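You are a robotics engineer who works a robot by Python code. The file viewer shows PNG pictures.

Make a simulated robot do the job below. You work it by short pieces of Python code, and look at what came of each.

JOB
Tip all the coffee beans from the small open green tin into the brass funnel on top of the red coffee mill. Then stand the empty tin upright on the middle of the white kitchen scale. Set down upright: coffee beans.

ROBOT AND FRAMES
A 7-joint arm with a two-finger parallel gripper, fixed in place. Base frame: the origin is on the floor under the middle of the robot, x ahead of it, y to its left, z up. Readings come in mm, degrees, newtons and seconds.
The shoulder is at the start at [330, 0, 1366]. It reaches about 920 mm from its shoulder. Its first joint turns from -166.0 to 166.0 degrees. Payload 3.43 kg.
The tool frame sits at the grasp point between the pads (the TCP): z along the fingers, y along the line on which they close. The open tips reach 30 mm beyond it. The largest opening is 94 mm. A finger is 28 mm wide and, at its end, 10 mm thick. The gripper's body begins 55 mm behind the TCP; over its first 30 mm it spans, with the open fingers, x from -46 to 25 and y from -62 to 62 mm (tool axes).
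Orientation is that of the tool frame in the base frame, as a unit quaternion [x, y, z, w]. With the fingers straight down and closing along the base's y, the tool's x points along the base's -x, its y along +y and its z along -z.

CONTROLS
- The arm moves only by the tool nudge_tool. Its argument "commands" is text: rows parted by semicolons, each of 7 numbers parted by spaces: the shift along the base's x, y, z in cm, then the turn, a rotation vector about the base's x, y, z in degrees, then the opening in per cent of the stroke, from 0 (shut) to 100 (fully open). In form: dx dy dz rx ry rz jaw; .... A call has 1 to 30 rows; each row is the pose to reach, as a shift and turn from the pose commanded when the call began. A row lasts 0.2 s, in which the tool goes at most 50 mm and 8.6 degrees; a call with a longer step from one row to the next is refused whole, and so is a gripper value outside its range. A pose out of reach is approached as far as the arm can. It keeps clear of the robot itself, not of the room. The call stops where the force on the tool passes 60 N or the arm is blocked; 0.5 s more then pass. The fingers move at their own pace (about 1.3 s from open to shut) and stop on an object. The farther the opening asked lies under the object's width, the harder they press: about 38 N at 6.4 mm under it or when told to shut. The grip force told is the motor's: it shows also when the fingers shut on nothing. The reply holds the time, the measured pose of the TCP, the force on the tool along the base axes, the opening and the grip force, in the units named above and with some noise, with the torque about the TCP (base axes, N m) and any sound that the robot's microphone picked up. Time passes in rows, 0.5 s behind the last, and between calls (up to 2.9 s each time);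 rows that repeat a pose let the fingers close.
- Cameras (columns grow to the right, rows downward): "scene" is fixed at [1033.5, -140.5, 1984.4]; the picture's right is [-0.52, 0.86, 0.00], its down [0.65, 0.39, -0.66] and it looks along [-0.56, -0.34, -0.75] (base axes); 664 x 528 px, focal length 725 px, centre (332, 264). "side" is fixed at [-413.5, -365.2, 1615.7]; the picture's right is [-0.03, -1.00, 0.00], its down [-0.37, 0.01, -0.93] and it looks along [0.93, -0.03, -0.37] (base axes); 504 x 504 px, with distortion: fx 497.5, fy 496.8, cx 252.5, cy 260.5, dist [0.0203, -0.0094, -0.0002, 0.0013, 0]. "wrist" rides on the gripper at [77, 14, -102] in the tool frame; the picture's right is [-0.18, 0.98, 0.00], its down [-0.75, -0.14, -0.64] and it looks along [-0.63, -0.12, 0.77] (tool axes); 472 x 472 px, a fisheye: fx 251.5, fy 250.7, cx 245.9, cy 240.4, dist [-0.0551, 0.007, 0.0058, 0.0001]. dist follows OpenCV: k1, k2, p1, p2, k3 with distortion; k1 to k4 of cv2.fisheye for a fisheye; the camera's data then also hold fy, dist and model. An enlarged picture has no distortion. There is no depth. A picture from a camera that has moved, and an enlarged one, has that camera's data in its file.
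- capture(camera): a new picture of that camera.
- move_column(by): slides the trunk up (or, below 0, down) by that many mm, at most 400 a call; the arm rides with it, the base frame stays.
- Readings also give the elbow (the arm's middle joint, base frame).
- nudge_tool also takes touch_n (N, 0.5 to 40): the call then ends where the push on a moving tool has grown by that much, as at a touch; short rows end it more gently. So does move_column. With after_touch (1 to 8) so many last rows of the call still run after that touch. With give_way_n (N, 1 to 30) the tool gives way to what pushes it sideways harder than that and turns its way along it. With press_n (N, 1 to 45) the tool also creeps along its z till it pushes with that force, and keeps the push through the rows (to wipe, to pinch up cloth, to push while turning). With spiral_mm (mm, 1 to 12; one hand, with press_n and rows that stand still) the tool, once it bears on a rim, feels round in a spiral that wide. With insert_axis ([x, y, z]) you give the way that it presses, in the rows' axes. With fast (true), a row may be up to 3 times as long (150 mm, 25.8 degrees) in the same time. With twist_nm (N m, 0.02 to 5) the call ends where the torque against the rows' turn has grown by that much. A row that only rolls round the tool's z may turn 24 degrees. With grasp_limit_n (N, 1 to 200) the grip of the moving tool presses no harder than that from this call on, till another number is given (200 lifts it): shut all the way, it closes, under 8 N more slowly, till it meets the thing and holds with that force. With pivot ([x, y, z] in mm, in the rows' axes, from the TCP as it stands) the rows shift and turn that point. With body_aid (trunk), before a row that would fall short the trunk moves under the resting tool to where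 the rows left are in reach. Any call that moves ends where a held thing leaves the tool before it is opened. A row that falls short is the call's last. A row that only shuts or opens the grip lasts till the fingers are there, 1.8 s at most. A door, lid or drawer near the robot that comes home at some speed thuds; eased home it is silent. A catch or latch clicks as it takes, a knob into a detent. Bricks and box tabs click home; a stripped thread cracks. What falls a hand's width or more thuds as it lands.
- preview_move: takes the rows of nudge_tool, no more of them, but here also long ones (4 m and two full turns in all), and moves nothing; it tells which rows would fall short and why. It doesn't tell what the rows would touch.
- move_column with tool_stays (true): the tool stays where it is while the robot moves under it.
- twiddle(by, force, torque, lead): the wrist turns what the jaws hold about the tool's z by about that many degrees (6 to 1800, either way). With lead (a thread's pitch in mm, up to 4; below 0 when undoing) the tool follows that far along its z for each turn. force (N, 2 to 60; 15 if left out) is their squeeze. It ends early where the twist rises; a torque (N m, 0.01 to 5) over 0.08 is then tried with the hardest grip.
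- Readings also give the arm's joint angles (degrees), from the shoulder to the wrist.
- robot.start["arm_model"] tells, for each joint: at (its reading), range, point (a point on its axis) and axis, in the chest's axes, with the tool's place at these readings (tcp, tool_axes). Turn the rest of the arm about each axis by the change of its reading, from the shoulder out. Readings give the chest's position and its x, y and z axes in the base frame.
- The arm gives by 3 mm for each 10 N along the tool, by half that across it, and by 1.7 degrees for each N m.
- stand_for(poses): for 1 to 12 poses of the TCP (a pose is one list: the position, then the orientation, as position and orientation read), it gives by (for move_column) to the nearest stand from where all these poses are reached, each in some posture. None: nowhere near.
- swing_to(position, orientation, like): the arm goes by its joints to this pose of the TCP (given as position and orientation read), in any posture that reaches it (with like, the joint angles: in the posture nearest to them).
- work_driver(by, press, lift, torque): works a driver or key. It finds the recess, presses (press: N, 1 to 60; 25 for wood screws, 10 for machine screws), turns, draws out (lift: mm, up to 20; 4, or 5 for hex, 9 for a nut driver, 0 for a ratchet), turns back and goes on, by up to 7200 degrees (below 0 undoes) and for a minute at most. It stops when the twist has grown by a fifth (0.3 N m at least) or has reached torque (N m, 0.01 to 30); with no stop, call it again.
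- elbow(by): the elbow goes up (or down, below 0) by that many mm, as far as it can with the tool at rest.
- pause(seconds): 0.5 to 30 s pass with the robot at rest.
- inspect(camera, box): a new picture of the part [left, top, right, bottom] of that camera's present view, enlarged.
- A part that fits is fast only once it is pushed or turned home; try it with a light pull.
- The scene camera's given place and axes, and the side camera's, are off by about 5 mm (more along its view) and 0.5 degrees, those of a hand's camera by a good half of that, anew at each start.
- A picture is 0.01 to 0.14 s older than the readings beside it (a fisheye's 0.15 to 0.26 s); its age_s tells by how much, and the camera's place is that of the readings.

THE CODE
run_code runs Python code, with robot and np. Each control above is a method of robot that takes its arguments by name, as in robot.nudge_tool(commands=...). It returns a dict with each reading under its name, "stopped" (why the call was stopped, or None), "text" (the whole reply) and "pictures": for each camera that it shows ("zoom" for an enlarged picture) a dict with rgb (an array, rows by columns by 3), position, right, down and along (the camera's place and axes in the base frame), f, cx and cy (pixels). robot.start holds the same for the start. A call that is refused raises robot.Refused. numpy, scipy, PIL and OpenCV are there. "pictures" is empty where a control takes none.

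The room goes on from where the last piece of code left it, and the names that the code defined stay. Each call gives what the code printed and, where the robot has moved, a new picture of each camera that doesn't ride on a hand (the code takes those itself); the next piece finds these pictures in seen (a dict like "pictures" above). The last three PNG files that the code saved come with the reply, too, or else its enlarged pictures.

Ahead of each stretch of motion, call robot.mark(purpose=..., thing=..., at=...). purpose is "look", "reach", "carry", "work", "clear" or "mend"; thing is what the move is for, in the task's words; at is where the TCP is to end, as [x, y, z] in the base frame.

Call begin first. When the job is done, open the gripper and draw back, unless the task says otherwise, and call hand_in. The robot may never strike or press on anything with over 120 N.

Request:
begin()

```text
The code runs in /workdir/runs/start0.
time_s: 0.0
position: [314.2, -249.8, 1481.8]
orientation: [0.0, 1.0, 0.0, -0.001]
wrist_force: [-0.1, -0.3, 0.7]
wrist_torque: [0.02, -0.01, 0.03]
gripper_width: 93.9
grasp_force: 0.1
joint angles: [23.8, 116.7, 34.2, 128.8, 31.7, 107.1, 3.5]
elbow: [612.8, -146.2, 1559.6]
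trunk travel left (down, up): [-561.0, 49.0]
chest position: [330.9, 0.6, 1366.0]
chest axes: [[1.0, 0.0004, -0.0001], [-0.0004, 1.0, 0.0], [0.0001, 0.0, 1.0]]
at 0 s; pictures: scene, side
```

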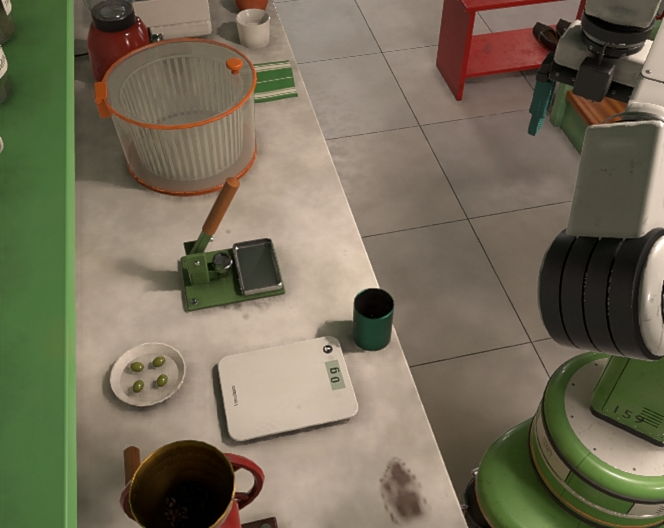

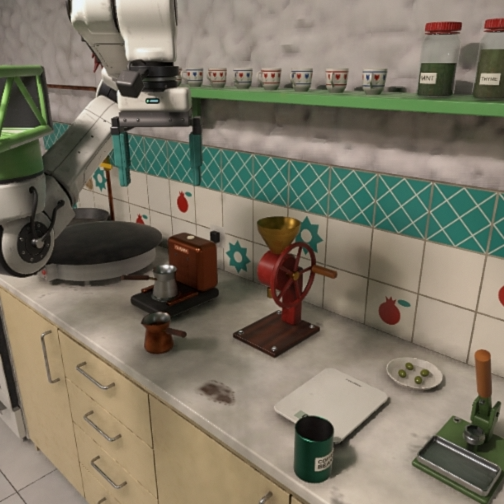

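```python
import json
from PIL import Image
s=robot.start
print(s.keys())
for k,v in s.items():
    if k not in('pictures',): print(k,v)
for k,p in s['pictures'].items():
    print(k,{a:b for a,b in p.items() if a!='rgb'})
r1=robot.inspect(camera='scene',box=[320,260,430,370])
r2=robot.inspect(camera='side',box=[220,200,350,370])
r3=robot.inspect(camera='side',box=[260,360,400,500])
for r in (r1,r2,r3):
    print(r['text']); print({a:b for a,b in r['pictures']['zoom'].items() if a!='rgb'}, r['pictures']['zoom']['rgb'].shape)
```

```text
dict_keys(['stopped', 'text', 'time_s', 'position', 'orientation', 'wrist_force', 'wrist_torque', 'gripper_width', 'grasp_force', 'joint angles', 'elbow', 'trunk travel left (down, up)', 'chest position', 'chest axes', 'pictures', 'arm_model'])
stopped None
text time_s: 0.0
position: [314.2, -249.8, 1481.8]
orientation: [0.0, 1.0, 0.0, -0.001]
wrist_force: [-0.1, -0.3, 0.7]
wrist_torque: [0.02, -0.01, 0.03]
gripper_width: 93.9
grasp_force: 0.1
joint angles: [23.8, 116.7, 34.2, 128.8, 31.7, 107.1, 3.5]
elbow: [612.8, -146.2, 1559.6]
trunk travel left (down, up): [-561.0, 49.0]
chest position: [330.9, 0.6, 1366.0]
chest axes: [[1.0, 0.0004, -0.0001], [-0.0004, 1.0, 0.0], [0.0001, 0.0, 1.0]]
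time_s 0.0
position [314.2, -249.8, 1481.8]
orientation [0.0, 1.0, 0.0, -0.001]
wrist_force [-0.1, -0.3, 0.7]
wrist_torque [0.02, -0.01, 0.03]
gripper_width 93.9
grasp_force 0.1
joint angles [23.8, 116.7, 34.2, 128.8, 31.7, 107.1, 3.5]
elbow [612.8, -146.2, 1559.6]
trunk travel left (down, up) [-561.0, 49.0]
chest position [330.9, 0.6, 1366.0]
chest axes [[1.0, 0.0004, -0.0001], [-0.0004, 1.0, 0.0], [0.0001, 0.0, 1.0]]
arm_model {'at': [23.77, 116.7, 34.22, 128.77, 31.71, 107.11, 3.52], 'range': [[-164.0, 164.0], [-66.0, 124.0], [-147.0, 147.0], [2.0, 147.0], [-164.0, 164.0], [-115.0, 115.0], [-172.0, 172.0]], 'point': [[-0.2, 0.1, 100.3], [-0.2, 0.1, 0.3], [90.8, -40.0, 50.3], [281.8, -147.2, 194.7], [192.0, -172.5, 256.2], [-17.4, -250.2, 322.1], [-17.4, -250.2, 252.1]], 'axis': [[0.0001, 0.0, -1.0], [-0.4031, -0.9151, 0.0], [0.8175, -0.3601, 0.4494], [-0.1021, -0.8586, -0.5023], [-0.9538, -0.0589, 0.2945], [0.0616, -0.9981, -0.0001], [-0.0003, 0.0001, -1.0]], 'slides': [False, False, False, False, False, False, False], 'tcp': [-17.5, -250.2, 117.1], 'tool_axes': [[-1.0, -0.0001, 0.0003], [-0.0001, 1.0, 0.0001], [-0.0003, 0.0001, -1.0]]}
scene {'position': array([1033.5, -140.5, 1984.4]), 'right': array([-0.5161,  0.8565,  0.    ]), 'down': array([ 0.6454,  0.3889, -0.6574]), 'along': array([-0.5631, -0.3393, -0.7535]), 'f': 725.3, 'cx': 332.0, 'cy': 264.0, 'age_s': 0.053}
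wrist {'position': array([ 236.9, -236.8, 1583.3]), 'right': array([ 0.1822,  0.9833, -0.0012]), 'down': array([ 0.7548, -0.1391,  0.641 ]), 'along': array([ 0.6301, -0.1177, -0.7675]), 'f': 251.5, 'cx': 245.9, 'cy': 240.4, 'fy': 250.7, 'dist': array([-0.0551,  0.007 ,  0.0058,  0.0001]), 'model': 'fisheye', 'age_s': 0.207}
side {'position': array([-413.5, -365.2, 1615.7]), 'right': array([-0.0281, -0.9996,  0.    ]), 'down': array([-0.3688,  0.0104, -0.9295]), 'along': array([ 0.9291, -0.0262, -0.3689]), 'f': 497.5, 'cx': 252.5, 'cy': 260.5, 'fy': 496.8, 'dist': array([ 0.0203, -0.0094, -0.0002,  0.0013,  0.    ]), 'model': 'radial', 'age_s': 0.055}
4.80 times; it has an f, cx and cy of its own
{'position': array([1033.5, -140.5, 1984.4]), 'right': array([-0.5161,  0.8565,  0.    ]), 'down': array([ 0.6454,  0.3889, -0.6574]), 'along': array([-0.5631, -0.3393, -0.7535]), 'f': 3481.6, 'cx': 125.6, 'cy': 19.2, 'age_s': 0.053} (528, 664, 3)
2.96 times; it has an f, cx and cy of its own
{'position': array([-413.5, -365.2, 1615.7]), 'right': array([-0.0281, -0.9996,  0.    ]), 'down': array([-0.3688,  0.0104, -0.9295]), 'along': array([ 0.9291, -0.0262, -0.3689]), 'f': 1473.6, 'cx': 155.9, 'cy': 179.2, 'age_s': 0.055} (504, 504, 3)
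3.61 times; it has an f, cx and cy of its own
{'position': array([-413.5, -365.2, 1615.7]), 'right': array([-0.0281, -0.9996,  0.    ]), 'down': array([-0.3688,  0.0104, -0.9295]), 'along': array([ 0.9291, -0.0262, -0.3689]), 'f': 1795.7, 'cx': -26.5, 'cy': -358.4, 'age_s': 0.055} (504, 504, 3)
at 0 s; pictures: 002_zoom.png, 003_zoom.png, 004_zoom.png
```

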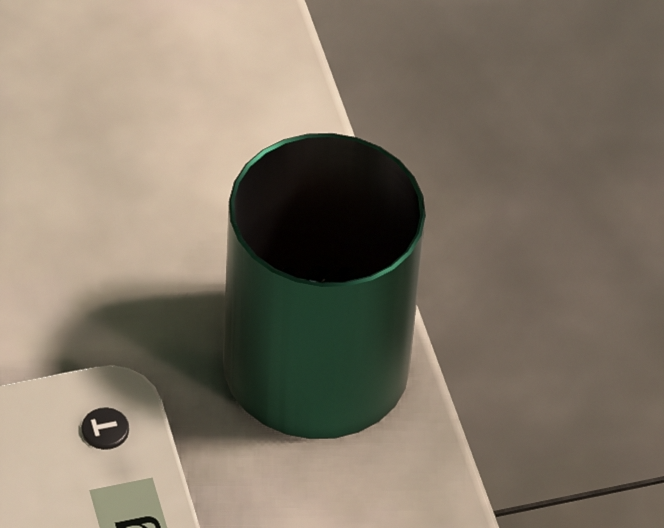

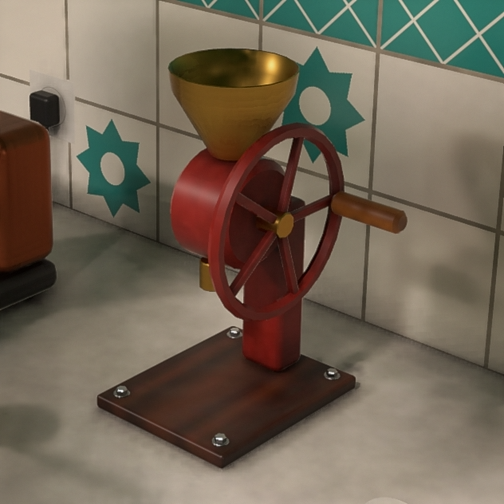

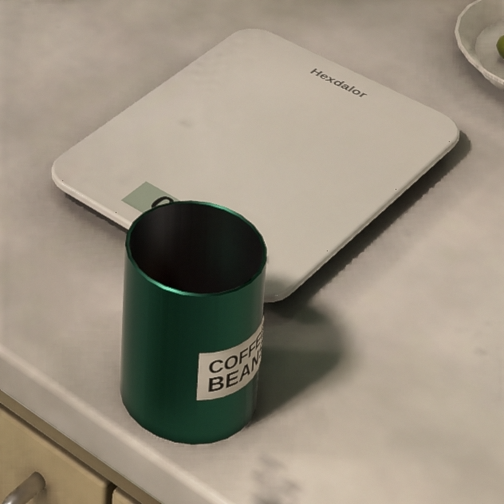

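```python
Z={}
Z['tin_scene']=r1['pictures']['zoom'];Z['mill_side']=r2['pictures']['zoom'];Z['tin_side']=r3['pictures']['zoom']
r4=robot.inspect(camera='scene',box=[110,410,290,528])
r5=robot.inspect(camera='scene',box=[200,320,370,455])
Z['mill_scene']=r4['pictures']['zoom'];Z['scale_scene']=r5['pictures']['zoom']
w=robot.capture(camera='wrist')
W0=w['pictures']['wrist']
Image.fromarray(Z['mill_scene']['rgb']).save('a.png')
Image.fromarray(Z['scale_scene']['rgb']).save('b.png')
Image.fromarray(W0['rgb']).resize((944,944),Image.LANCZOS).save('c.png')
```

```text
at 0 s; pictures: a.png, b.png, c.png
```

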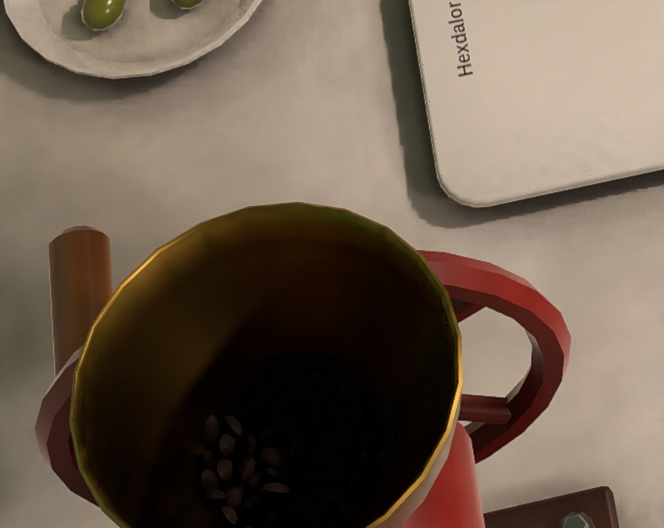

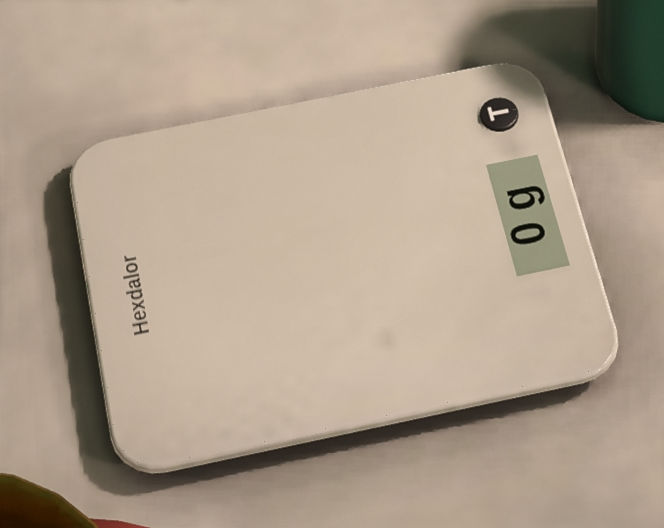

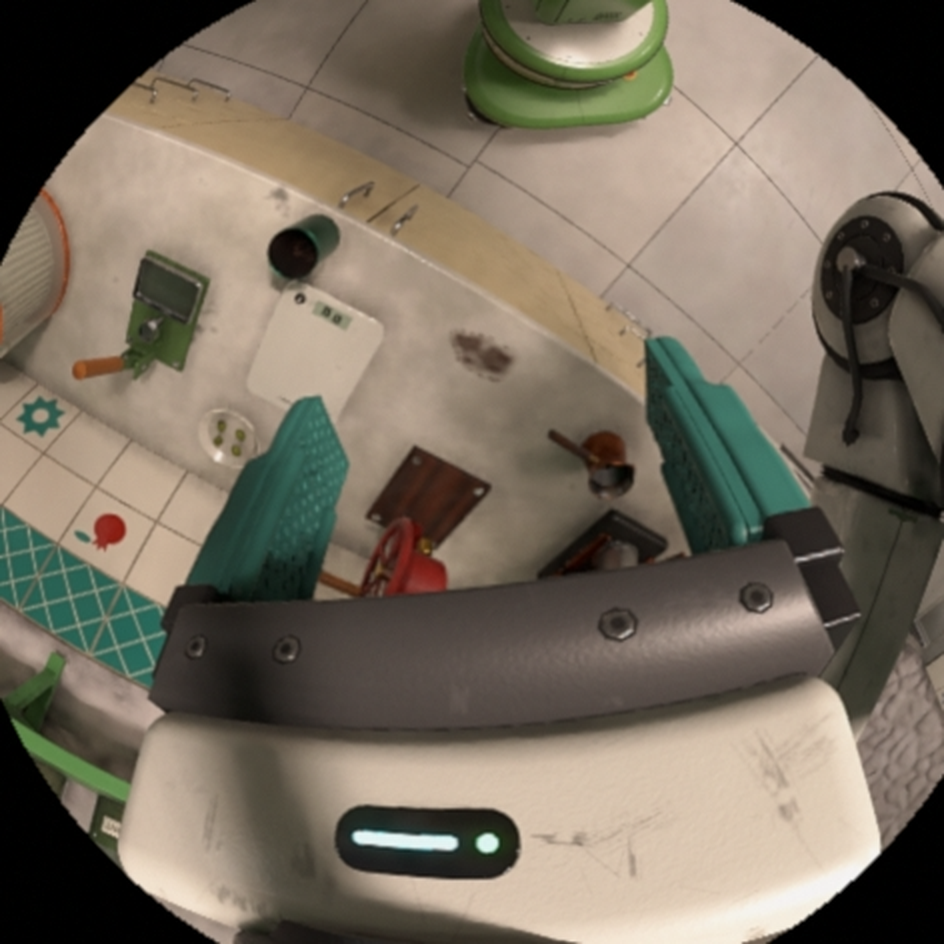

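```python
import cv2
from scipy.optimize import least_squares
from scipy.spatial.transform import Rotation as Rot
np.set_printoptions(precision=2,suppress=True,linewidth=160)
def camR(p):
    M=np.array([p['right'],p['down'],p['along']],float)
    u,_,vt=np.linalg.svd(M); return u@vt
def ray(p,u,v):
    fx=p['f'];fy=p.get('fy',fx)
    K=np.array([[fx,0,p['cx']],[0,fy,p['cy']],[0,0,1]],float)
    pt=np.array([[[u,v]]],float)
    if p.get('model')=='fisheye': x,y=cv2.fisheye.undistortPoints(pt,K,np.array(p['dist'],float))[0,0]
    elif p.get('model')=='radial': x,y=cv2.undistortPoints(pt,K,np.array(p['dist'],float))[0,0]
    else: x,y=(u-p['cx'])/fx,(v-p['cy'])/fy
    d=camR(p).T@np.array([x,y,1.]); return np.array(p['position'],float),d/np.linalg.norm(d)
def proj(p,P):
    P=np.atleast_2d(P).astype(float)
    c=(P-p['position'])@camR(p).T
    fx=p['f'];fy=p.get('fy',fx)
    K=np.array([[fx,0,p['cx']],[0,fy,p['cy']],[0,0,1]],float)
    if p.get('model')=='fisheye':
        r=np.hypot(c[:,0],c[:,1]);th=np.arctan2(r,c[:,2]);k=p['dist']
        td=th*(1+k[0]*th**2+k[1]*th**4+k[2]*th**6+k[3]*th**8)
        return np.c_[fx*td*c[:,0]/r+p['cx'],fy*td*c[:,1]/r+p['cy']]
    if p.get('model')=='radial':
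        return cv2.projectPoints(c,np.zeros(3),np.zeros(3),K,np.array(p['dist'],float))[0][:,0]
    return np.c_[fx*c[:,0]/c[:,2]+p['cx'],fy*c[:,1]/c[:,2]+p['cy']]
def tri(*obs):
    A=np.zeros((3,3));b=np.zeros(3);rs=[]
    for p,u,v in obs:
        o,d=ray(p,u,v);M=np.eye(3)-np.outer(d,d);A+=M;b+=M@o;rs.append((o,M))
    X=np.linalg.solve(A,b);return X,[round(float(np.linalg.norm(M@(X-o))),1) for o,M in rs]
def onz(p,u,v,z):
    o,d=ray(p,u,v);return o+d*(z-o[2])/d[2]
print('tin top',tri((Z['tin_scene'],327.5,209),(Z['tin_side'],196,247)))
print('tin top',tri((Z['tin_scene'],327.5,209),(Z['tin_side'],196,247),(W0,293/2,253/2)))
print('funnel top',tri((Z['mill_scene'],268,385),(Z['mill_side'],234,68)))
print('hexdalor',tri((Z['scale_scene'],135,295),(Z['tin_side'],338,83)))
print('tare',tri((Z['scale_scene'],499,114),(W0,300/2,298/2)))
print('base corner',tri((Z['mill_scene'],610,488),(Z['mill_side'],223,457),(W0,416/2,446/2)))
print('handle end',tri((Z['mill_scene'],80,235),(Z['mill_side'],402,222)))
r6=robot.inspect(camera='wrist',box=[110,95,210,215])
Z['tin_w0']=r6['pictures']['zoom'];print({a:b for a,b in Z['tin_w0'].items() if a!='rgb'})
r7=robot.inspect(camera='wrist',box=[160,210,260,310])
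Z['mill_w0']=r7['pictures']['zoom']
r8=robot.inspect(camera='side',box=[40,0,240,200])
Z['hand_side']=r8['pictures']['zoom']
```

```text
tin top (array([ 324.97, -491.04,  983.66]), [9.7, 9.7])
tin top (array([ 319.78, -495.43,  985.91]), [15.1, 6.0, 10.9])
funnel top (array([ 829.47, -462.18, 1224.1 ]), [7.6, 7.6])
hexdalor (array([ 567.55, -623.81,  908.18]), [9.0, 9.0])
tare (array([ 397.69, -542.81,  901.4 ]), [12.2, 12.2])
base corner (array([ 703.16, -449.7 ,  901.38]), [11.0, 8.4, 5.8])
handle end (array([ 784.43, -611.  , 1092.98]), [7.9, 7.9])
{'position': array([ 236.9, -236.8, 1583.3]), 'right': array([ 0.18,  0.98, -0.  ]), 'down': array([ 0.75, -0.14,  0.64]), 'along': array([ 0.63, -0.12, -0.77]), 'f': 693.9, 'cx': 538.9, 'cy': 542.8, 'age_s': 0.207}
at 0 s; pictures: 008_zoom.png, 009_zoom.png, 010_zoom.png
```

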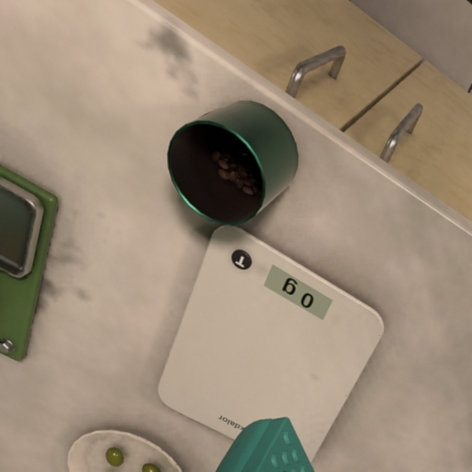

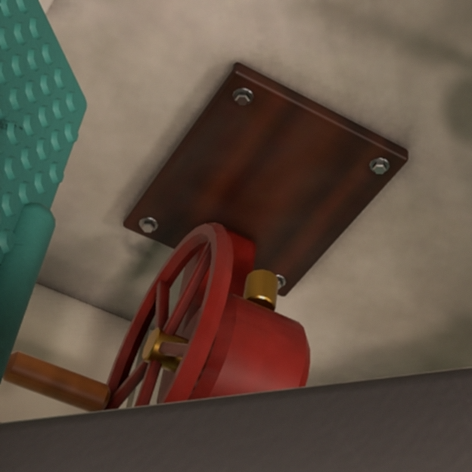

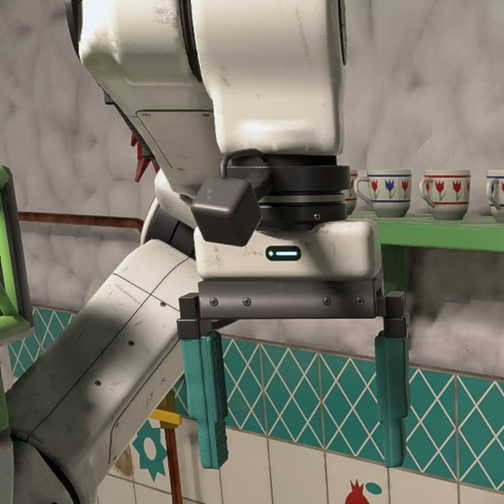

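```python
def zoom(name,cam,box):
    r=robot.inspect(camera=cam,box=box);Z[name]=r['pictures']['zoom'];return Z[name]
zoom('ol_scene','scene',[95,165,305,415])
zoom('ol_side','side',[375,340,504,504])
zoom('ol_w0','wrist',[25,115,145,245])
```

```text
at 0 s; pictures: 011_zoom.png, 012_zoom.png, 013_zoom.png
```

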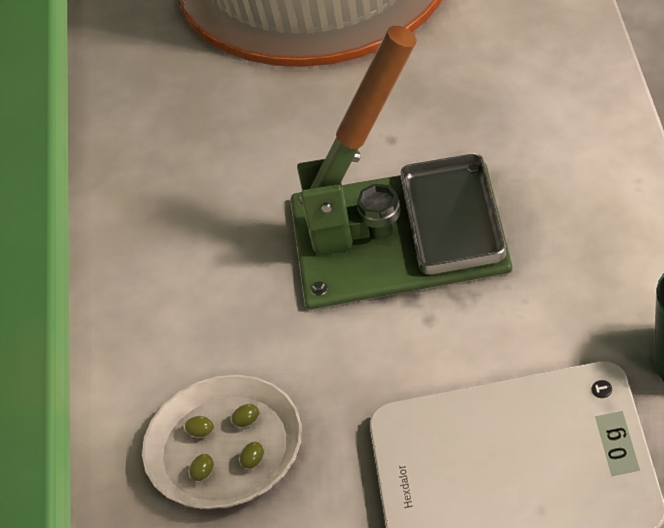

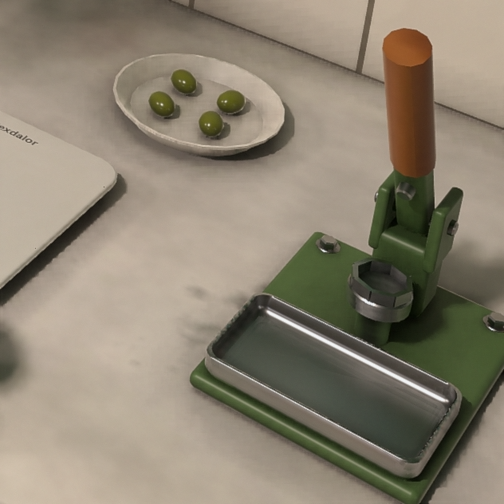

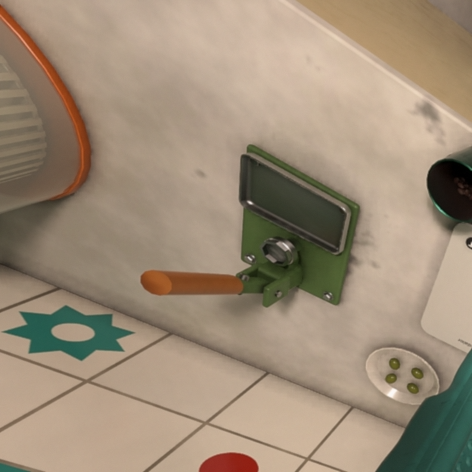

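```python
zoom('f_scene','scene',[490,40,610,150])
zoom('f_side','side',[105,95,210,200])
zoom('stain_scene','scene',[340,430,464,528])
```

```text
at 0 s; pictures: 014_zoom.png, 015_zoom.png, 016_zoom.png
```

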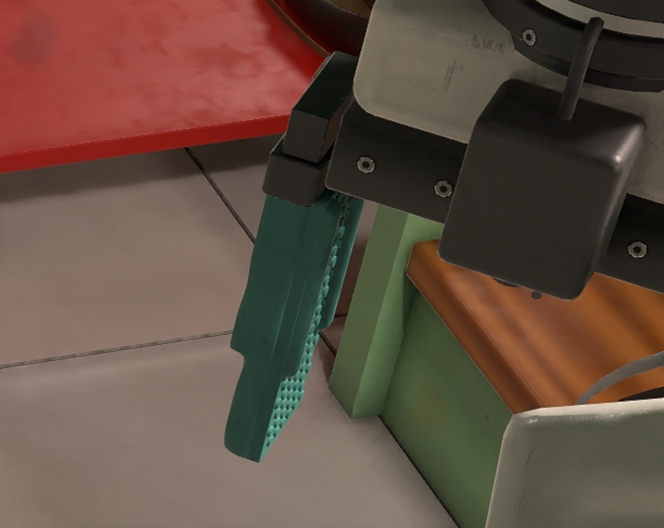

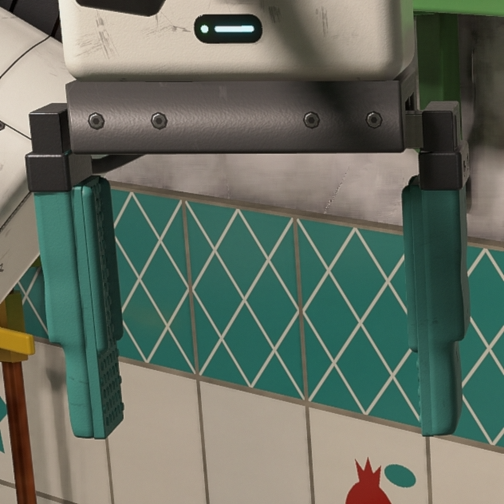

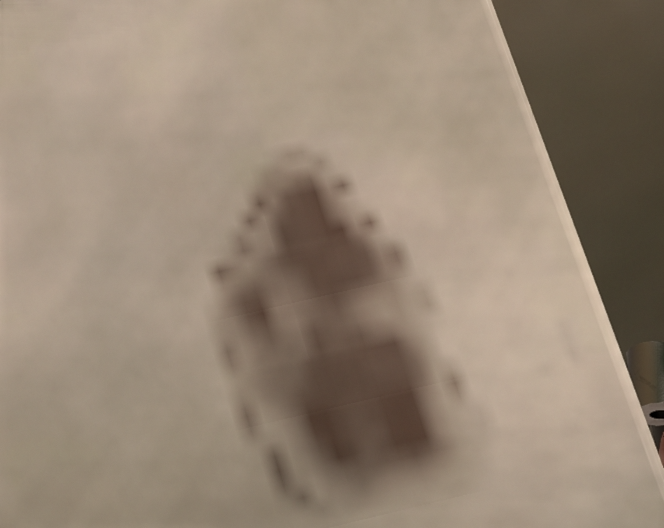

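```python
Z['W0']=W0
camof={}
for k in Z: camof[k]='scene' if 'scene' in k else 'side' if 'side' in k else 'wrist'
toolpose={k:(np.array(s['position']),Rot.from_quat(s['orientation'])) for k in Z if camof[k]=='wrist'}
L={
'oA':[('ol_scene',199,427),('ol_side',231,101),('ol_w0',391,378)],
'oB':[('ol_scene',245,415),('ol_side',210,123),('ol_w0',394,364)],
'oC':[('ol_scene',251,455),('ol_side',162,104),('ol_w0',417,374)],
'oD':[('ol_scene',201,467),('ol_side',183,81),('ol_w0',412,387)],
'pscrew':[('ol_scene',319,288),('ol_side',328,243),('ol_w0',328,296)],
'phandle':[('ol_scene',402,36),('ol_side',407,47),('ol_w0',155,282)],
'ms1':[('mill_w0',243,96),('mill_side',220,439),('mill_scene',574,523)],
'ms2':[('mill_w0',379,166),('mill_side',121,391)],
'ms3':[('mill_w0',148,225),('mill_side',332,373)],
'mcorner':[('mill_w0',236,68),('mill_side',223,457),('mill_scene',610,488)],
'tare':[('scale_scene',499,114),('tin_w0',241,260)],
'd1':[('scale_scene',486,165),('tin_w0',264,286)],
'd2':[('scale_scene',538,155),('tin_w0',272,264)],
'd3':[('scale_scene',569,265),('tin_w0',333,297),('tin_side',121,199)],
'd4':[('scale_scene',517,276),('tin_w0',324,320),('tin_side',143,181)],
'hex':[('scale_scene',135,295),('tin_side',338,83)],
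'tintop':[('tin_scene',327.5,209),('tin_side',196,247),('tin_w0',216,173)],
}
HS={ # hand screws: sign, idx
(-1,0):[('f_side',374,119),('f_scene',365,164),('W0',97.3,323.3)],
(-1,1):[('f_side',311,120),('f_scene',443,188),('W0',142.8,324.3)],
(1,1):[('f_side',159,121),('f_scene',637,249),('W0',308.8,311.8)],
(1,0):[('f_side',96,121),('W0',378.3,298.3)]}
def corr(k,x,p=None):
    p=dict(Z[k] if p is None else p);c=camof[k];i={'scene':0,'side':6,'wrist':12}[c]
    t=x[i:i+3];rv=np.radians(x[i+3:i+6])
    if c=='wrist':
        Rt=toolpose[k][1];t=Rt.apply(t);rv=Rt.apply(rv)
    R=Rot.from_rotvec(rv)
    p['position']=p['position']+t
    for a in('right','down','along'):p[a]=R.apply(p[a])
    return p
P0=np.array(s['position']);R0=Rot.from_quat(s['orientation'])
def solve():
    names=list(L)
    X0=np.concatenate([tri(*[(Z[k],u,v) for k,u,v in L[n]])[0] for n in names])
    def res(x):
        r=[];C={k:corr(k,x) for k in Z if k in camof}
        for j,n in enumerate(names):
            P=x[22+3*j:25+3*j]
            for k,u,v in L[n]: r+=list((proj(C[k],P)[0]-[u,v])/1.2)
        h=x[18:22]
        for (sg,i),obs in HS.items():
            P=P0+R0.apply([h[3],sg*h[i],h[2]])
            for k,u,v in obs: r+=list((proj(C[k],P)[0]-[u,v])/1.5)
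        r.append((h[3]-25.5)/2)
        for sg,k,u,v in[(1,'f_side',112,432),(-1,'f_side',423,430),(-1,'f_scene',272,447)]:
            r+=list((proj(C[k],P0+R0.apply([0,sg*47,30]))[0]-[u,v])/7)
        zs=[x[24+3*names.index(n)] for n in('d1','d2','d3','d4','hex')];r+=list((zs-np.mean(zs))/0.3)
        zs=[x[24+3*names.index(n)] for n in('ms1','ms2','ms3')];r+=list((zs-np.mean(zs))/0.3)
        r+=list(x[0:3]/4)+list(x[3:6]/.35)+list(x[6:9]/4)+list(x[9:12]/.35)+list(x[12:15]/2.2)+list(x[15:18]/.2)
        return np.array(r)
    o=least_squares(res,np.r_[np.zeros(18),41,22,-65,25,X0])
    cov=np.linalg.inv(o.jac.T@o.jac);sd=np.sqrt(np.diag(cov))
    print('cost',o.cost,len(o.fun));print(o.x[:18].reshape(3,6),o.x[18:22])
    for j,n in enumerate(names):print(n,o.x[22+3*j:25+3*j],sd[22+3*j:25+3*j])
    return o
o=solve();XC=o.x[:18];print(np.round(o.fun,1))
```

```text
cost 217.9879173599352 145
[[-16.96   2.37  28.87  -0.12  -0.34   0.8 ]
 [ -1.89  -2.4    3.25  -0.01   0.47   0.15]
 [ -8.75   4.42   9.19   0.16   0.73   0.41]] [ 41.08  22.58 -57.41  15.32]
oA [ 598.77 -815.21  906.87] [2.62 2.89 3.38]
oB [ 569.37 -788.81  907.9 ] [2.54 2.77 3.33]
oC [ 596.79 -759.49  906.74] [2.56 2.69 3.32]
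oD [ 627.47 -786.69  906.79] [2.64 2.81 3.37]
pscrew [ 428.44 -822.6   908.37] [2.41 2.82 3.3 ]
phandle [ 312.9  -783.78 1142.95] [2.   2.31 2.29]
ms1 [ 713.17 -453.21  908.51] [2.47 1.9  3.15]
ms2 [ 799.2  -366.25  908.59] [3.14 1.98 3.19]
ms3 [ 827.47 -569.37  908.59] [3.32 2.46 3.19]
mcorner [ 691.31 -451.8   902.14] [2.43 1.88 3.1 ]
tare [ 390.87 -542.77  916.92] [2.1  1.96 3.37]
d1 [ 416.37 -534.03  913.29] [2.08 1.87 2.93]
d2 [ 399.03 -516.85  913.28] [2.06 1.81 2.93]
d3 [ 441.02 -475.14  913.22] [2.03 1.68 2.9 ]
d4 [ 458.36 -491.3   913.21] [2.05 1.73 2.91]
hex [ 554.98 -630.39  912.95] [2.27 2.2  2.93]
tintop [ 309.04 -497.2   992.47] [1.84 1.55 2.56]
[ 1.6  1.2  1.4 -0.4 -0.3  1.5  1.8  1.4  1.8 -0.7  0.1  0.9  1.4  1.2  1.4 -0.7 -0.2  0.3  2.   1.3  2.1 -0.5  0.3  2.1  1.2  1.   0.7 -0.2 -0.5  1.1  1.
  4.5  0.7 -1.5 -2.4 -1.3  0.4  1.  -0.6  0.6 -0.2 -0.5  0.3  0.3  0.3  0.6 -0.2  0.6 -0.3  0.9  1.7  0.7 -3.2  2.  -2.  -1.6 -0.3 -0.3  0.7 -0.2 -0.5  0.7
  0.  -1.6 -0.8  0.3  1.  -1.7 -1.5 -0.9 -0.3  0.9 -2.5  1.2 -0.7  0.  -0.3 -1.2 -0.9 -0.1  0.5 -0.7  0.1 -2.  -2.4  0.  -3.1 -0.6 -1.  -2.9  3.3  1.2  1.9
 -1.4  2.6 -0.2  2.4  0.6  1.2 -1.1  2.1 -0.1 -1.2  0.2  0.4 -0.8 -1.  -0.  -2.3  0.4 -2.3  0.4 -5.1 -0.1 -3.2 -0.7 -3.2 -4.2  5.2  0.3  0.3  0.1  0.1 -0.8
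 -0.2  0.1  0.1 -4.2  0.6  7.2 -0.4 -1.   2.3 -0.5 -0.6  0.8 -0.   1.4  0.4 -4.   2.   4.2  0.8  3.6  2. ]
at 0 s; pictures: none, as the robot has not moved
```

```python
def solve(useh=True,usef=True):
    names=list(L)
    X0=np.concatenate([tri(*[(Z[k],u,v) for k,u,v in L[n]])[0] for n in names])
    def res(x):
        r=[];C={k:corr(k,x) for k in Z if k in camof}
        for j,n in enumerate(names):
            P=x[22+3*j:25+3*j]
            for k,u,v in L[n]: r+=list((proj(C[k],P)[0]-[u,v])/1.2)
        h=x[18:22]
        if useh:
          for (sg,i),obs in HS.items():
            P=P0+R0.apply([h[3],sg*h[i],h[2]])
            for k,u,v in obs: r+=list((proj(C[k],P)[0]-[u,v])/1.5)
        r+=list((h-[41,22,-62,20])/20)
        if usef:
          for sg,k,u,v in[(1,'f_side',112,432),(-1,'f_side',423,430),(-1,'f_scene',272,447)]:
            r+=list((proj(C[k],P0+R0.apply([0,sg*47,30]))[0]-[u,v])/7)
        zs=[x[24+3*names.index(n)] for n in('d1','d2','d3','d4','hex')];r+=list((zs-np.mean(zs))/0.3)
        zs=[x[24+3*names.index(n)] for n in('ms1','ms2','ms3')];r+=list((zs-np.mean(zs))/0.3)
        r+=list(x[0:3]/5)+list(x[3:6]/.4)+list(x[6:9]/5)+list(x[9:12]/.4)+list(x[12:15]/2.7)+list(x[15:18]/.25)
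        return np.array(r)
    o=least_squares(res,np.r_[np.zeros(18),41,22,-65,25,X0])
    cov=np.linalg.inv(o.jac.T@o.jac);sd=np.sqrt(np.diag(cov))
    print('cost',o.cost,len(o.fun));print(o.x[:18].reshape(3,6),o.x[18:22])
    for j,n in enumerate(names):
        if n in('tintop','hex','ms1','d1'):print(n,o.x[22+3*j:25+3*j],sd[22+3*j:25+3*j])
    return o
o=solve(False,False);print(np.round(o.fun,1))
o=solve(True,False);print(np.round(o.fun,1));XC=o.x[:18]
for sg,k,u,v in[(1,'f_side',112,432),(-1,'f_side',423,430),(-1,'f_scene',272,447)]:
    print(proj(corr(k,XC),P0+R0.apply([0,sg*47,30])),proj(Z[k],P0+R0.apply([0,sg*47,30])),u,v)
X,e=tri((corr('f_side',XC),425,436),(corr('f_scene',XC),258,462),(corr('W0',XC),160,198));print(R0.inv().apply(X-P0),e)
X,e=tri((corr('f_side',XC),105,438),(corr('W0',XC),323,170));print(R0.inv().apply(X-P0),e)
```

```text
cost 16.69098160213638 120
[[-3.8  -3.32  3.06 -0.4   0.67  0.52]
 [-2.71 -1.26  3.35  0.01 -0.13  0.19]
 [-1.9   1.33  1.87 -0.09 -0.21  0.2 ]] [ 41.  22. -62.  20.]
ms1 [ 715.8  -452.19  924.03] [3.75 3.66 5.19]
d1 [ 421.78 -533.32  923.96] [3.26 3.65 4.98]
hex [ 558.41 -627.43  923.87] [3.48 4.02 4.98]
tintop [ 315.2  -497.19  999.29] [3.   3.35 4.54]
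[-0.3 -0.3 -0.4  0.3 -0.2  0.3  0.2  0.2  0.3 -0.2  0.2 -0.2 -0.1  0.1 -0.  -0.2 -0.1 -0.7  0.3 -0.   0.3  0.2  0.5  0.9 -0.1  0.1 -0.3  0.2 -0.8  0.2  0.4
  0.1  0.4 -0.2  0.4 -0.1 -1.1  0.2  0.7 -0.3  0.7  0.6  0.3 -0.3  0.4 -0.3 -0.1  0.1 -0.1  0.1  0.2  0.2 -1.9  0.8 -0.8 -0.6 -0.2 -0.1  0.4 -0.1 -0.2  0.4
 -0.2 -0.8 -0.3 -0.1  0.6 -0.5  0.4 -0.4 -0.4  1.8 -0.2  0.5  0.7  0.7 -0.4 -0.6  1.1 -0.6 -0.1 -0.2 -0.2 -0.2 -0.4 -0.4 -0.3  0.2  0.7 -0.1  0.  -0.  -0.
  0.   0.2  0.1 -0.2  0.  -0.1  0.  -0.  -0.  -0.8 -0.7  0.6 -1.   1.7  1.3 -0.5 -0.3  0.7  0.  -0.3  0.5 -0.7  0.5  0.7 -0.4 -0.8  0.8]
cost 143.4027507932329 142
[[-24.27   3.5   29.37  -0.22  -0.65   0.88]
 [ -6.63  -1.86   5.12  -0.03   0.65   0.05]
 [ -8.95   4.56   9.95   0.21   0.97   0.54]] [ 41.04  22.52 -56.74  15.71]
ms1 [ 711.32 -455.41  903.9 ] [3.74 2.28 5.01]
d1 [ 414.18 -536.48  908.56] [3.18 2.29 4.83]
hex [ 552.93 -633.29  908.23] [3.44 2.75 4.83]
tintop [ 306.76 -499.19  988.22] [2.89 1.92 4.38]
[ 1.5  1.1  1.3 -0.3 -0.2  1.6  1.8  1.3  1.8 -0.7  0.2  0.9  1.4  1.2  1.4 -0.6 -0.2  0.4  2.   1.3  2.1 -0.4  0.4  2.2  1.1  0.6  0.7 -0.  -0.2  1.3  0.4
  3.8  0.3 -1.2 -2.2 -1.6  0.3  0.9 -0.6  0.5 -0.1 -0.4  0.4  0.2  0.4  0.4 -0.3  0.6 -0.4  0.8  1.6  0.6 -3.1  1.9 -1.9 -1.5 -0.3 -0.3  0.7 -0.2 -0.5  0.6
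  0.  -1.4 -0.8  0.2  1.  -1.5 -1.3 -0.8 -0.3  0.9 -2.2  1.2 -0.6  0.2 -0.3 -1.2 -0.6 -0.1  0.5 -0.7  0.1 -2.  -2.2 -0.  -2.8 -0.5 -0.9 -2.7  2.5  0.9  1.2
 -1.   2.2 -0.1  1.8  0.3  0.8 -0.6  1.7 -0.  -0.9 -0.1  0.4 -0.2 -0.9 -0.  -1.8 -0.  -1.9  0.3  0.   0.   0.3 -0.2  0.3  0.3  0.1  0.1 -0.8 -0.1  0.1  0.1
 -4.9  0.7  5.9 -0.5 -1.6  2.2 -1.3 -0.4  1.  -0.1  1.6  0.1 -3.3  1.7  3.7  0.8  3.9  2.2]
[[111.67 404.7 ]] [[111.2  421.31]] 112 432
[[416.51 403.07]] [[418.86 419.38]] 423 430
[[242.25 484.05]] [[247.3  366.59]] 272 447
[ 12.18 -48.46  35.05] [3.0, 2.7, 2.4]
[ 8.1  48.95 38.42] [0.8, 0.8]
at 0 s; pictures: none, as the robot has not moved
```

```python
def solve(useh=True,usef=True,show=None):
    names=list(L)
    X0=np.concatenate([tri(*[(Z[k],u,v) for k,u,v in L[n]])[0] for n in names])
    def res(x):
        r=[];C={k:corr(k,x) for k in Z if k in camof}
        for j,n in enumerate(names):
            P=x[22+3*j:25+3*j]
            for k,u,v in L[n]: r+=list((proj(C[k],P)[0]-[u,v])/1.2)
        h=x[18:22]
        if useh:
          for (sg,i),obs in HS.items():
            for k,u,v in obs:
                P=P0+R0.apply([h[3]*(-1 if 'scene' in k else 1),sg*h[i],h[2]])
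                r+=list((proj(C[k],P)[0]-[u,v])/(3 if k=='W0' else 2))
        r+=list((h-[41,22,-62,20])/20)
        if usef:
          for sg,k,u,v in[(1,'f_side',112,432),(-1,'f_side',423,430),(-1,'f_scene',272,447)]:
            r+=list((proj(C[k],P0+R0.apply([0,sg*47,30]))[0]-[u,v])/7)
        zs=[x[24+3*names.index(n)] for n in('d1','d2','d3','d4','hex')];r+=list((zs-np.mean(zs))/0.3)
        zs=[x[24+3*names.index(n)] for n in('ms1','ms2','ms3')];r+=list((zs-np.mean(zs))/0.3)
        r+=list(x[0:3]/5)+list(x[3:6]/.4)+list(x[6:9]/5)+list(x[9:12]/.4)+list(x[12:15]/2.7)+list(x[15:18]/.25)
        return np.array(r)
    o=least_squares(res,np.r_[np.zeros(18),41,22,-65,25,X0])
    cov=np.linalg.inv(o.jac.T@o.jac);sd=np.sqrt(np.diag(cov))
    print('cost',o.cost,len(o.fun));print(o.x[:18].reshape(3,6),o.x[18:22])
    for j,n in enumerate(names):
        if show is None or n in show:print(n,o.x[22+3*j:25+3*j],sd[22+3*j:25+3*j])
    return o
o=solve();print(np.round(o.fun,1));XC=o.x[:18]
```

```text
cost 19.307658995635766 148
[[-3.81 -4.59  3.71 -0.29  0.63  0.54]
 [-2.08 -1.72  3.89  0.09 -0.08  0.19]
 [-3.06  3.12  3.39  0.02 -0.18  0.21]] [ 39.41  21.59 -66.32  24.01]
oA [ 601.1  -809.02  919.  ] [2.94 3.43 3.83]
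oB [ 572.31 -783.27  919.59] [2.83 3.29 3.77]
oC [ 599.59 -754.04  918.82] [2.85 3.19 3.76]
oD [ 629.62 -780.59  919.3 ] [2.96 3.34 3.82]
pscrew [ 432.56 -817.81  918.37] [2.67 3.34 3.75]
phandle [ 317.95 -781.92 1148.57] [2.17 2.76 2.59]
ms1 [ 716.38 -451.73  923.02] [2.76 2.26 3.58]
ms2 [ 803.8  -363.74  923.02] [3.48 2.34 3.61]
ms3 [ 832.51 -566.53  923.02] [3.71 2.9  3.61]
mcorner [ 694.83 -450.36  916.66] [2.7  2.23 3.54]
tare [ 396.53 -542.04  924.97] [2.22 2.3  3.7 ]
d1 [ 422.42 -532.89  923.  ] [2.21 2.22 3.34]
d2 [ 405.29 -516.03  922.97] [2.18 2.15 3.34]
d3 [ 447.12 -474.24  922.91] [2.14 2.01 3.32]
d4 [ 464.3  -490.18  922.96] [2.18 2.06 3.32]
hex [ 559.1  -627.    922.88] [2.5  2.63 3.34]
tintop [ 315.87 -496.82  998.49] [1.89 1.86 2.91]
[-0.3 -0.3 -0.4  0.3 -0.1  0.1  0.2  0.1  0.3 -0.3  0.4 -0.3 -0.2  0.  -0.  -0.2  0.1 -0.8  0.2 -0.1  0.3  0.1  0.6  0.8 -0.2  0.  -0.3  0.1 -0.6  0.1  0.2
  0.1  0.3 -0.2  0.3 -0.1 -1.1  0.3  0.7 -0.2  0.8  0.5  0.4 -0.2  0.5 -0.1 -0.1  0.  -0.1 -0.   0.3  0.3 -1.8  0.9 -0.8 -0.6 -0.1 -0.1  0.3 -0.1 -0.2  0.5
 -0.3 -0.8 -0.3 -0.   0.6 -0.5  0.4 -0.3 -0.5  1.8 -0.2  0.5  0.8  0.7 -0.4 -0.6  1.2 -0.6 -0.1 -0.3 -0.3 -0.4 -0.4 -0.3 -0.4  0.1  0.3 -0.1 -0.   0.2 -0.
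 -0.1  0.3 -0.1  0.1 -0.1 -0.1  0.1  0.4 -0.  -0.1 -0.3 -0.1 -0.   0.1 -0.1 -0.1 -0.2 -0.1 -0.  -0.1 -0.  -0.2  0.2  0.8  0.6  0.   0.5  1.  -0.6  0.2  0.1
 -0.1  0.  -0.2  0.   0.  -0.  -0.8 -0.9  0.7 -0.7  1.6  1.3 -0.4 -0.3  0.8  0.2 -0.2  0.5 -1.1  1.2  1.3  0.1 -0.7  0.8]
at 0 s; pictures: none, as the robot has not moved
```

```python
from PIL import ImageDraw
def zoom(name,cam,box):
    r=robot.inspect(camera=cam,box=box);Z[name]=r['pictures']['zoom'];camof[name]=cam
    if cam=='wrist': toolpose[name]=(np.array(cur['position']),Rot.from_quat(cur['orientation']))
    return Z[name]
def cap(name,cam):
    r=robot.capture(camera=cam);Z[name]=r['pictures'][cam];camof[name]=cam
    if cam=='wrist': toolpose[name]=(np.array(cur['position']),Rot.from_quat(cur['orientation']))
    return Z[name]
cur=s
C=lambda k:corr(k,XC)
def circ(c,r,n=180,R=None):
    t=np.linspace(0,2*np.pi,n);P=np.c_[r*np.cos(t),r*np.sin(t),0*t]
    if R is not None:P=R.apply(P)
    return P+c
def fitcirc(obs,x0):
    def res(x):
        r=[]
        for k,pts in obs.items():
            q=proj(C(k),circ(x[:3],x[3],2000))
            for p in pts:r.append(np.min(np.linalg.norm(q-p,axis=1)))
        return r
    o=least_squares(res,x0,diff_step=1e-4);return o.x,np.round(o.fun,1)
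tin,e=fitcirc({'tin_scene':[(229,210),(425,208),(327,133),(327,286),(258,155),(397,156),(257,263),(397,263)],'tin_side':[(125,240),(267,253),(195,201),(197,294)],'tin_w0':[(167,155),(200,121),(265,190),(232,225)]},[316,-497,998,36]);print(tin,e)
fun,e=fitcirc({'mill_scene':[(298,202),(463,362),(70,420),(88,335),(172,238),(402,238),(452,298),(440,452),(372,524),(115,522)],'mill_side':[(168,67),(299,69),(234,48.5),(234,88.5)]},[829,-462,1230,57]);print(fun,e)
def overlay(k,curves,fn,scale=1):
    im=Image.fromarray(Z[k]['rgb']);im=im.resize((im.width*scale,im.height*scale),Image.LANCZOS);d=ImageDraw.Draw(im)
    for c in curves:
        q=(proj(C(k),c)+.5)*scale-.5
        for a in q:d.point(tuple(a),fill=(0,255,255))
    im.save(fn)
for z in(895,900,905,910):
    print(z,onz(C('tin_scene'),316,438,z)-np.r_[tin[:2],0],onz(C('tin_side'),185,444,z)-np.r_[tin[:2],0])
overlay('tin_scene',[circ(tin[:3],tin[3]),circ(np.r_[tin[:2],900],tin[3])],'a.png')
overlay('tin_side',[circ(tin[:3],tin[3]),circ(np.r_[tin[:2],900],tin[3])],'b.png')
overlay('mill_side',[circ(fun[:3],fun[3])],'c.png')
```

```text
[ 316.4  -496.77  999.36   35.55] [0.2 0.6 0.2 0.2 1.6 2.  1.4 1.6 0.1 0.8 1.6 0.3 0.4 1.5 0.2 1.2]
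[ 819.82 -464.53 1235.12   57.39] [0.7 0.4 0.9 0.6 0.3 1.3 1.8 1.3 2.4 0.5 0.5 0.4 0.7 0.3]
895 [ 24.29  14.38 895.  ] [-26.78   4.52 895.  ]
900 [ 27.44  15.92 900.  ] [-31.65   5.38 900.  ]
905 [ 30.59  17.47 905.  ] [-36.52   6.24 905.  ]
910 [ 33.74  19.01 910.  ] [-41.38   7.11 910.  ]
at 0 s; pictures: a.png, b.png, c.png
```

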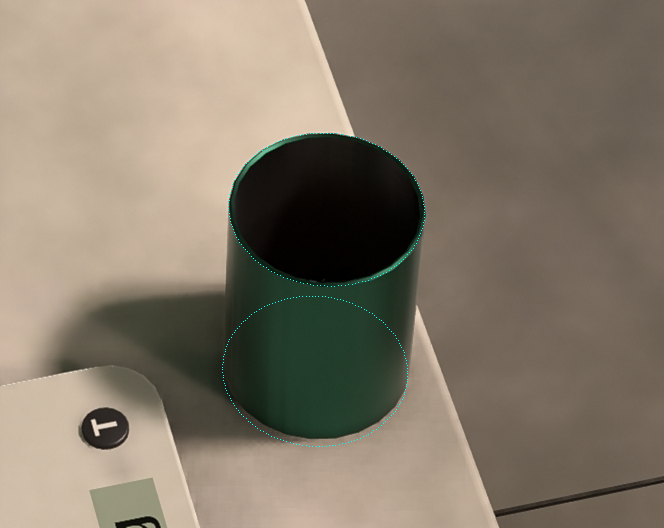

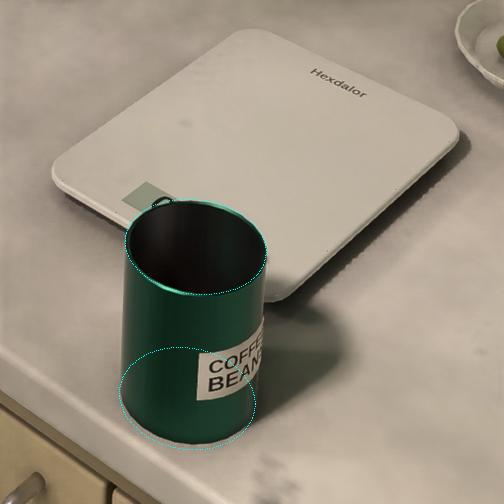

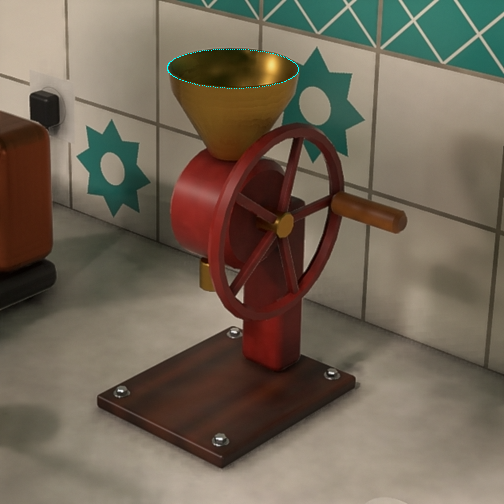

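```python
zs=923
k=C('scale_scene')
ed={'a':[(105,140),(490,65)],'b':[(546,92),(617,335)],'c':[(592,376),(165,469)],'d':[(112,437),(71,185)]}
E={n:[onz(k,*p,zs)[:2] for p in v] for n,v in ed.items()}
def inter(a,b):
    A=np.c_[a[1]-a[0],b[0]-b[1]];t=np.linalg.solve(A,b[0]-a[0]);return a[0]+t[0]*(a[1]-a[0])
cs=np.array([inter(E[a],E[b]) for a,b in('ab','bc','cd','da')]);print(cs,cs.mean(0),np.linalg.norm(cs-np.roll(cs,1,0),axis=1))
scale_c=cs.mean(0)
Z['scene0']=s['pictures']['scene'];camof['scene0']='scene';Z['side0']=s['pictures']['side'];camof['side0']='side'
e1=onz(C('scene0'),272,0,904);e2=onz(C('scene0'),467,526,904);print('counter edge',e1,e2)
U=(e2-e1)/np.linalg.norm(e2-e1);N=np.array([U[1],-U[0],0]);print(U,N,np.degrees(np.arctan2(U[1],U[0])))
print('edge N',e1@N,'tin',tin[:3]@N,tin[:3]@U,'funnel',fun[:3]@N,fun[:3]@U,'scale',np.r_[scale_c,0]@N,np.r_[scale_c,0]@U)
for p in[(60,203),(363,323),(500,377)]:print('wall',onz(C('mill_side'),*p,904)@N)
# shelf front edge: planes from both cameras
def plane(k,a,b):
    o,d1=ray(C(k),*a);_,d2=ray(C(k),*b);n=np.cross(d1,d2);n/=np.linalg.norm(n);return n,n@o
n1,c1=plane('scene0',(73,0),(74,527));n2,c2=plane('side0',(200,88),(500,104))
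for u in(-200,0,200,400):
    X=np.linalg.solve(np.array([n1,n2,U]),[c1,c2,u]);print('shelf',X,X@N)
print('wheel top',tri((C('mill_scene'),80,235),(C('mill_side'),402,222)))
zoom('shelf_side','side',[180,40,400,260])
zoom('mill2_side','side',[120,200,350,420])
zoom('tin2_w0','wrist',[128,102,175,148])
im=Z['tin2_w0']['rgb'];Image.fromarray((255*(im/255.)**.5).astype('uint8')).save('a.png')
Image.fromarray(Z['shelf_side']['rgb']).save('b.png')
im=Z['mill_scene']['rgb'];Image.fromarray((255*(im/255.)**.45).astype('uint8')).save('c.png')
```

```text
[[ 358.8  -545.44]
 [ 478.51 -427.08]
 [ 633.43 -579.78]
 [ 514.11 -699.84]] [ 496.21 -563.04] [219.   168.34 217.53 169.26]
counter edge [ -598.65 -1354.83   904.  ] [ 549.84 -198.4   904.  ]
[0.7  0.71 0.  ] [ 0.71 -0.7   0.  ] 45.1975162594908
edge N 529.9369341880977 tin 574.5490458637385 -129.52184580541254 funnel 909.032824434821 248.0959583011604 scale 748.8335437008637 -49.8340331113674
wall 1135.238744951574
wall 1127.2204705977372
wall 1124.857650434964
shelf [ 527.86 -806.11 1550.52] 942.5716391587742
shelf [ 668.94 -664.34 1551.83] 942.7753457822295
shelf [ 810.01 -522.58 1553.14] 942.979052405685
shelf [ 951.09 -380.81 1554.45] 943.1827590291405
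wheel top (array([ 776.85, -612.93, 1104.44]), [0.6, 0.6])
at 0 s; pictures: a.png, b.png, c.png
```

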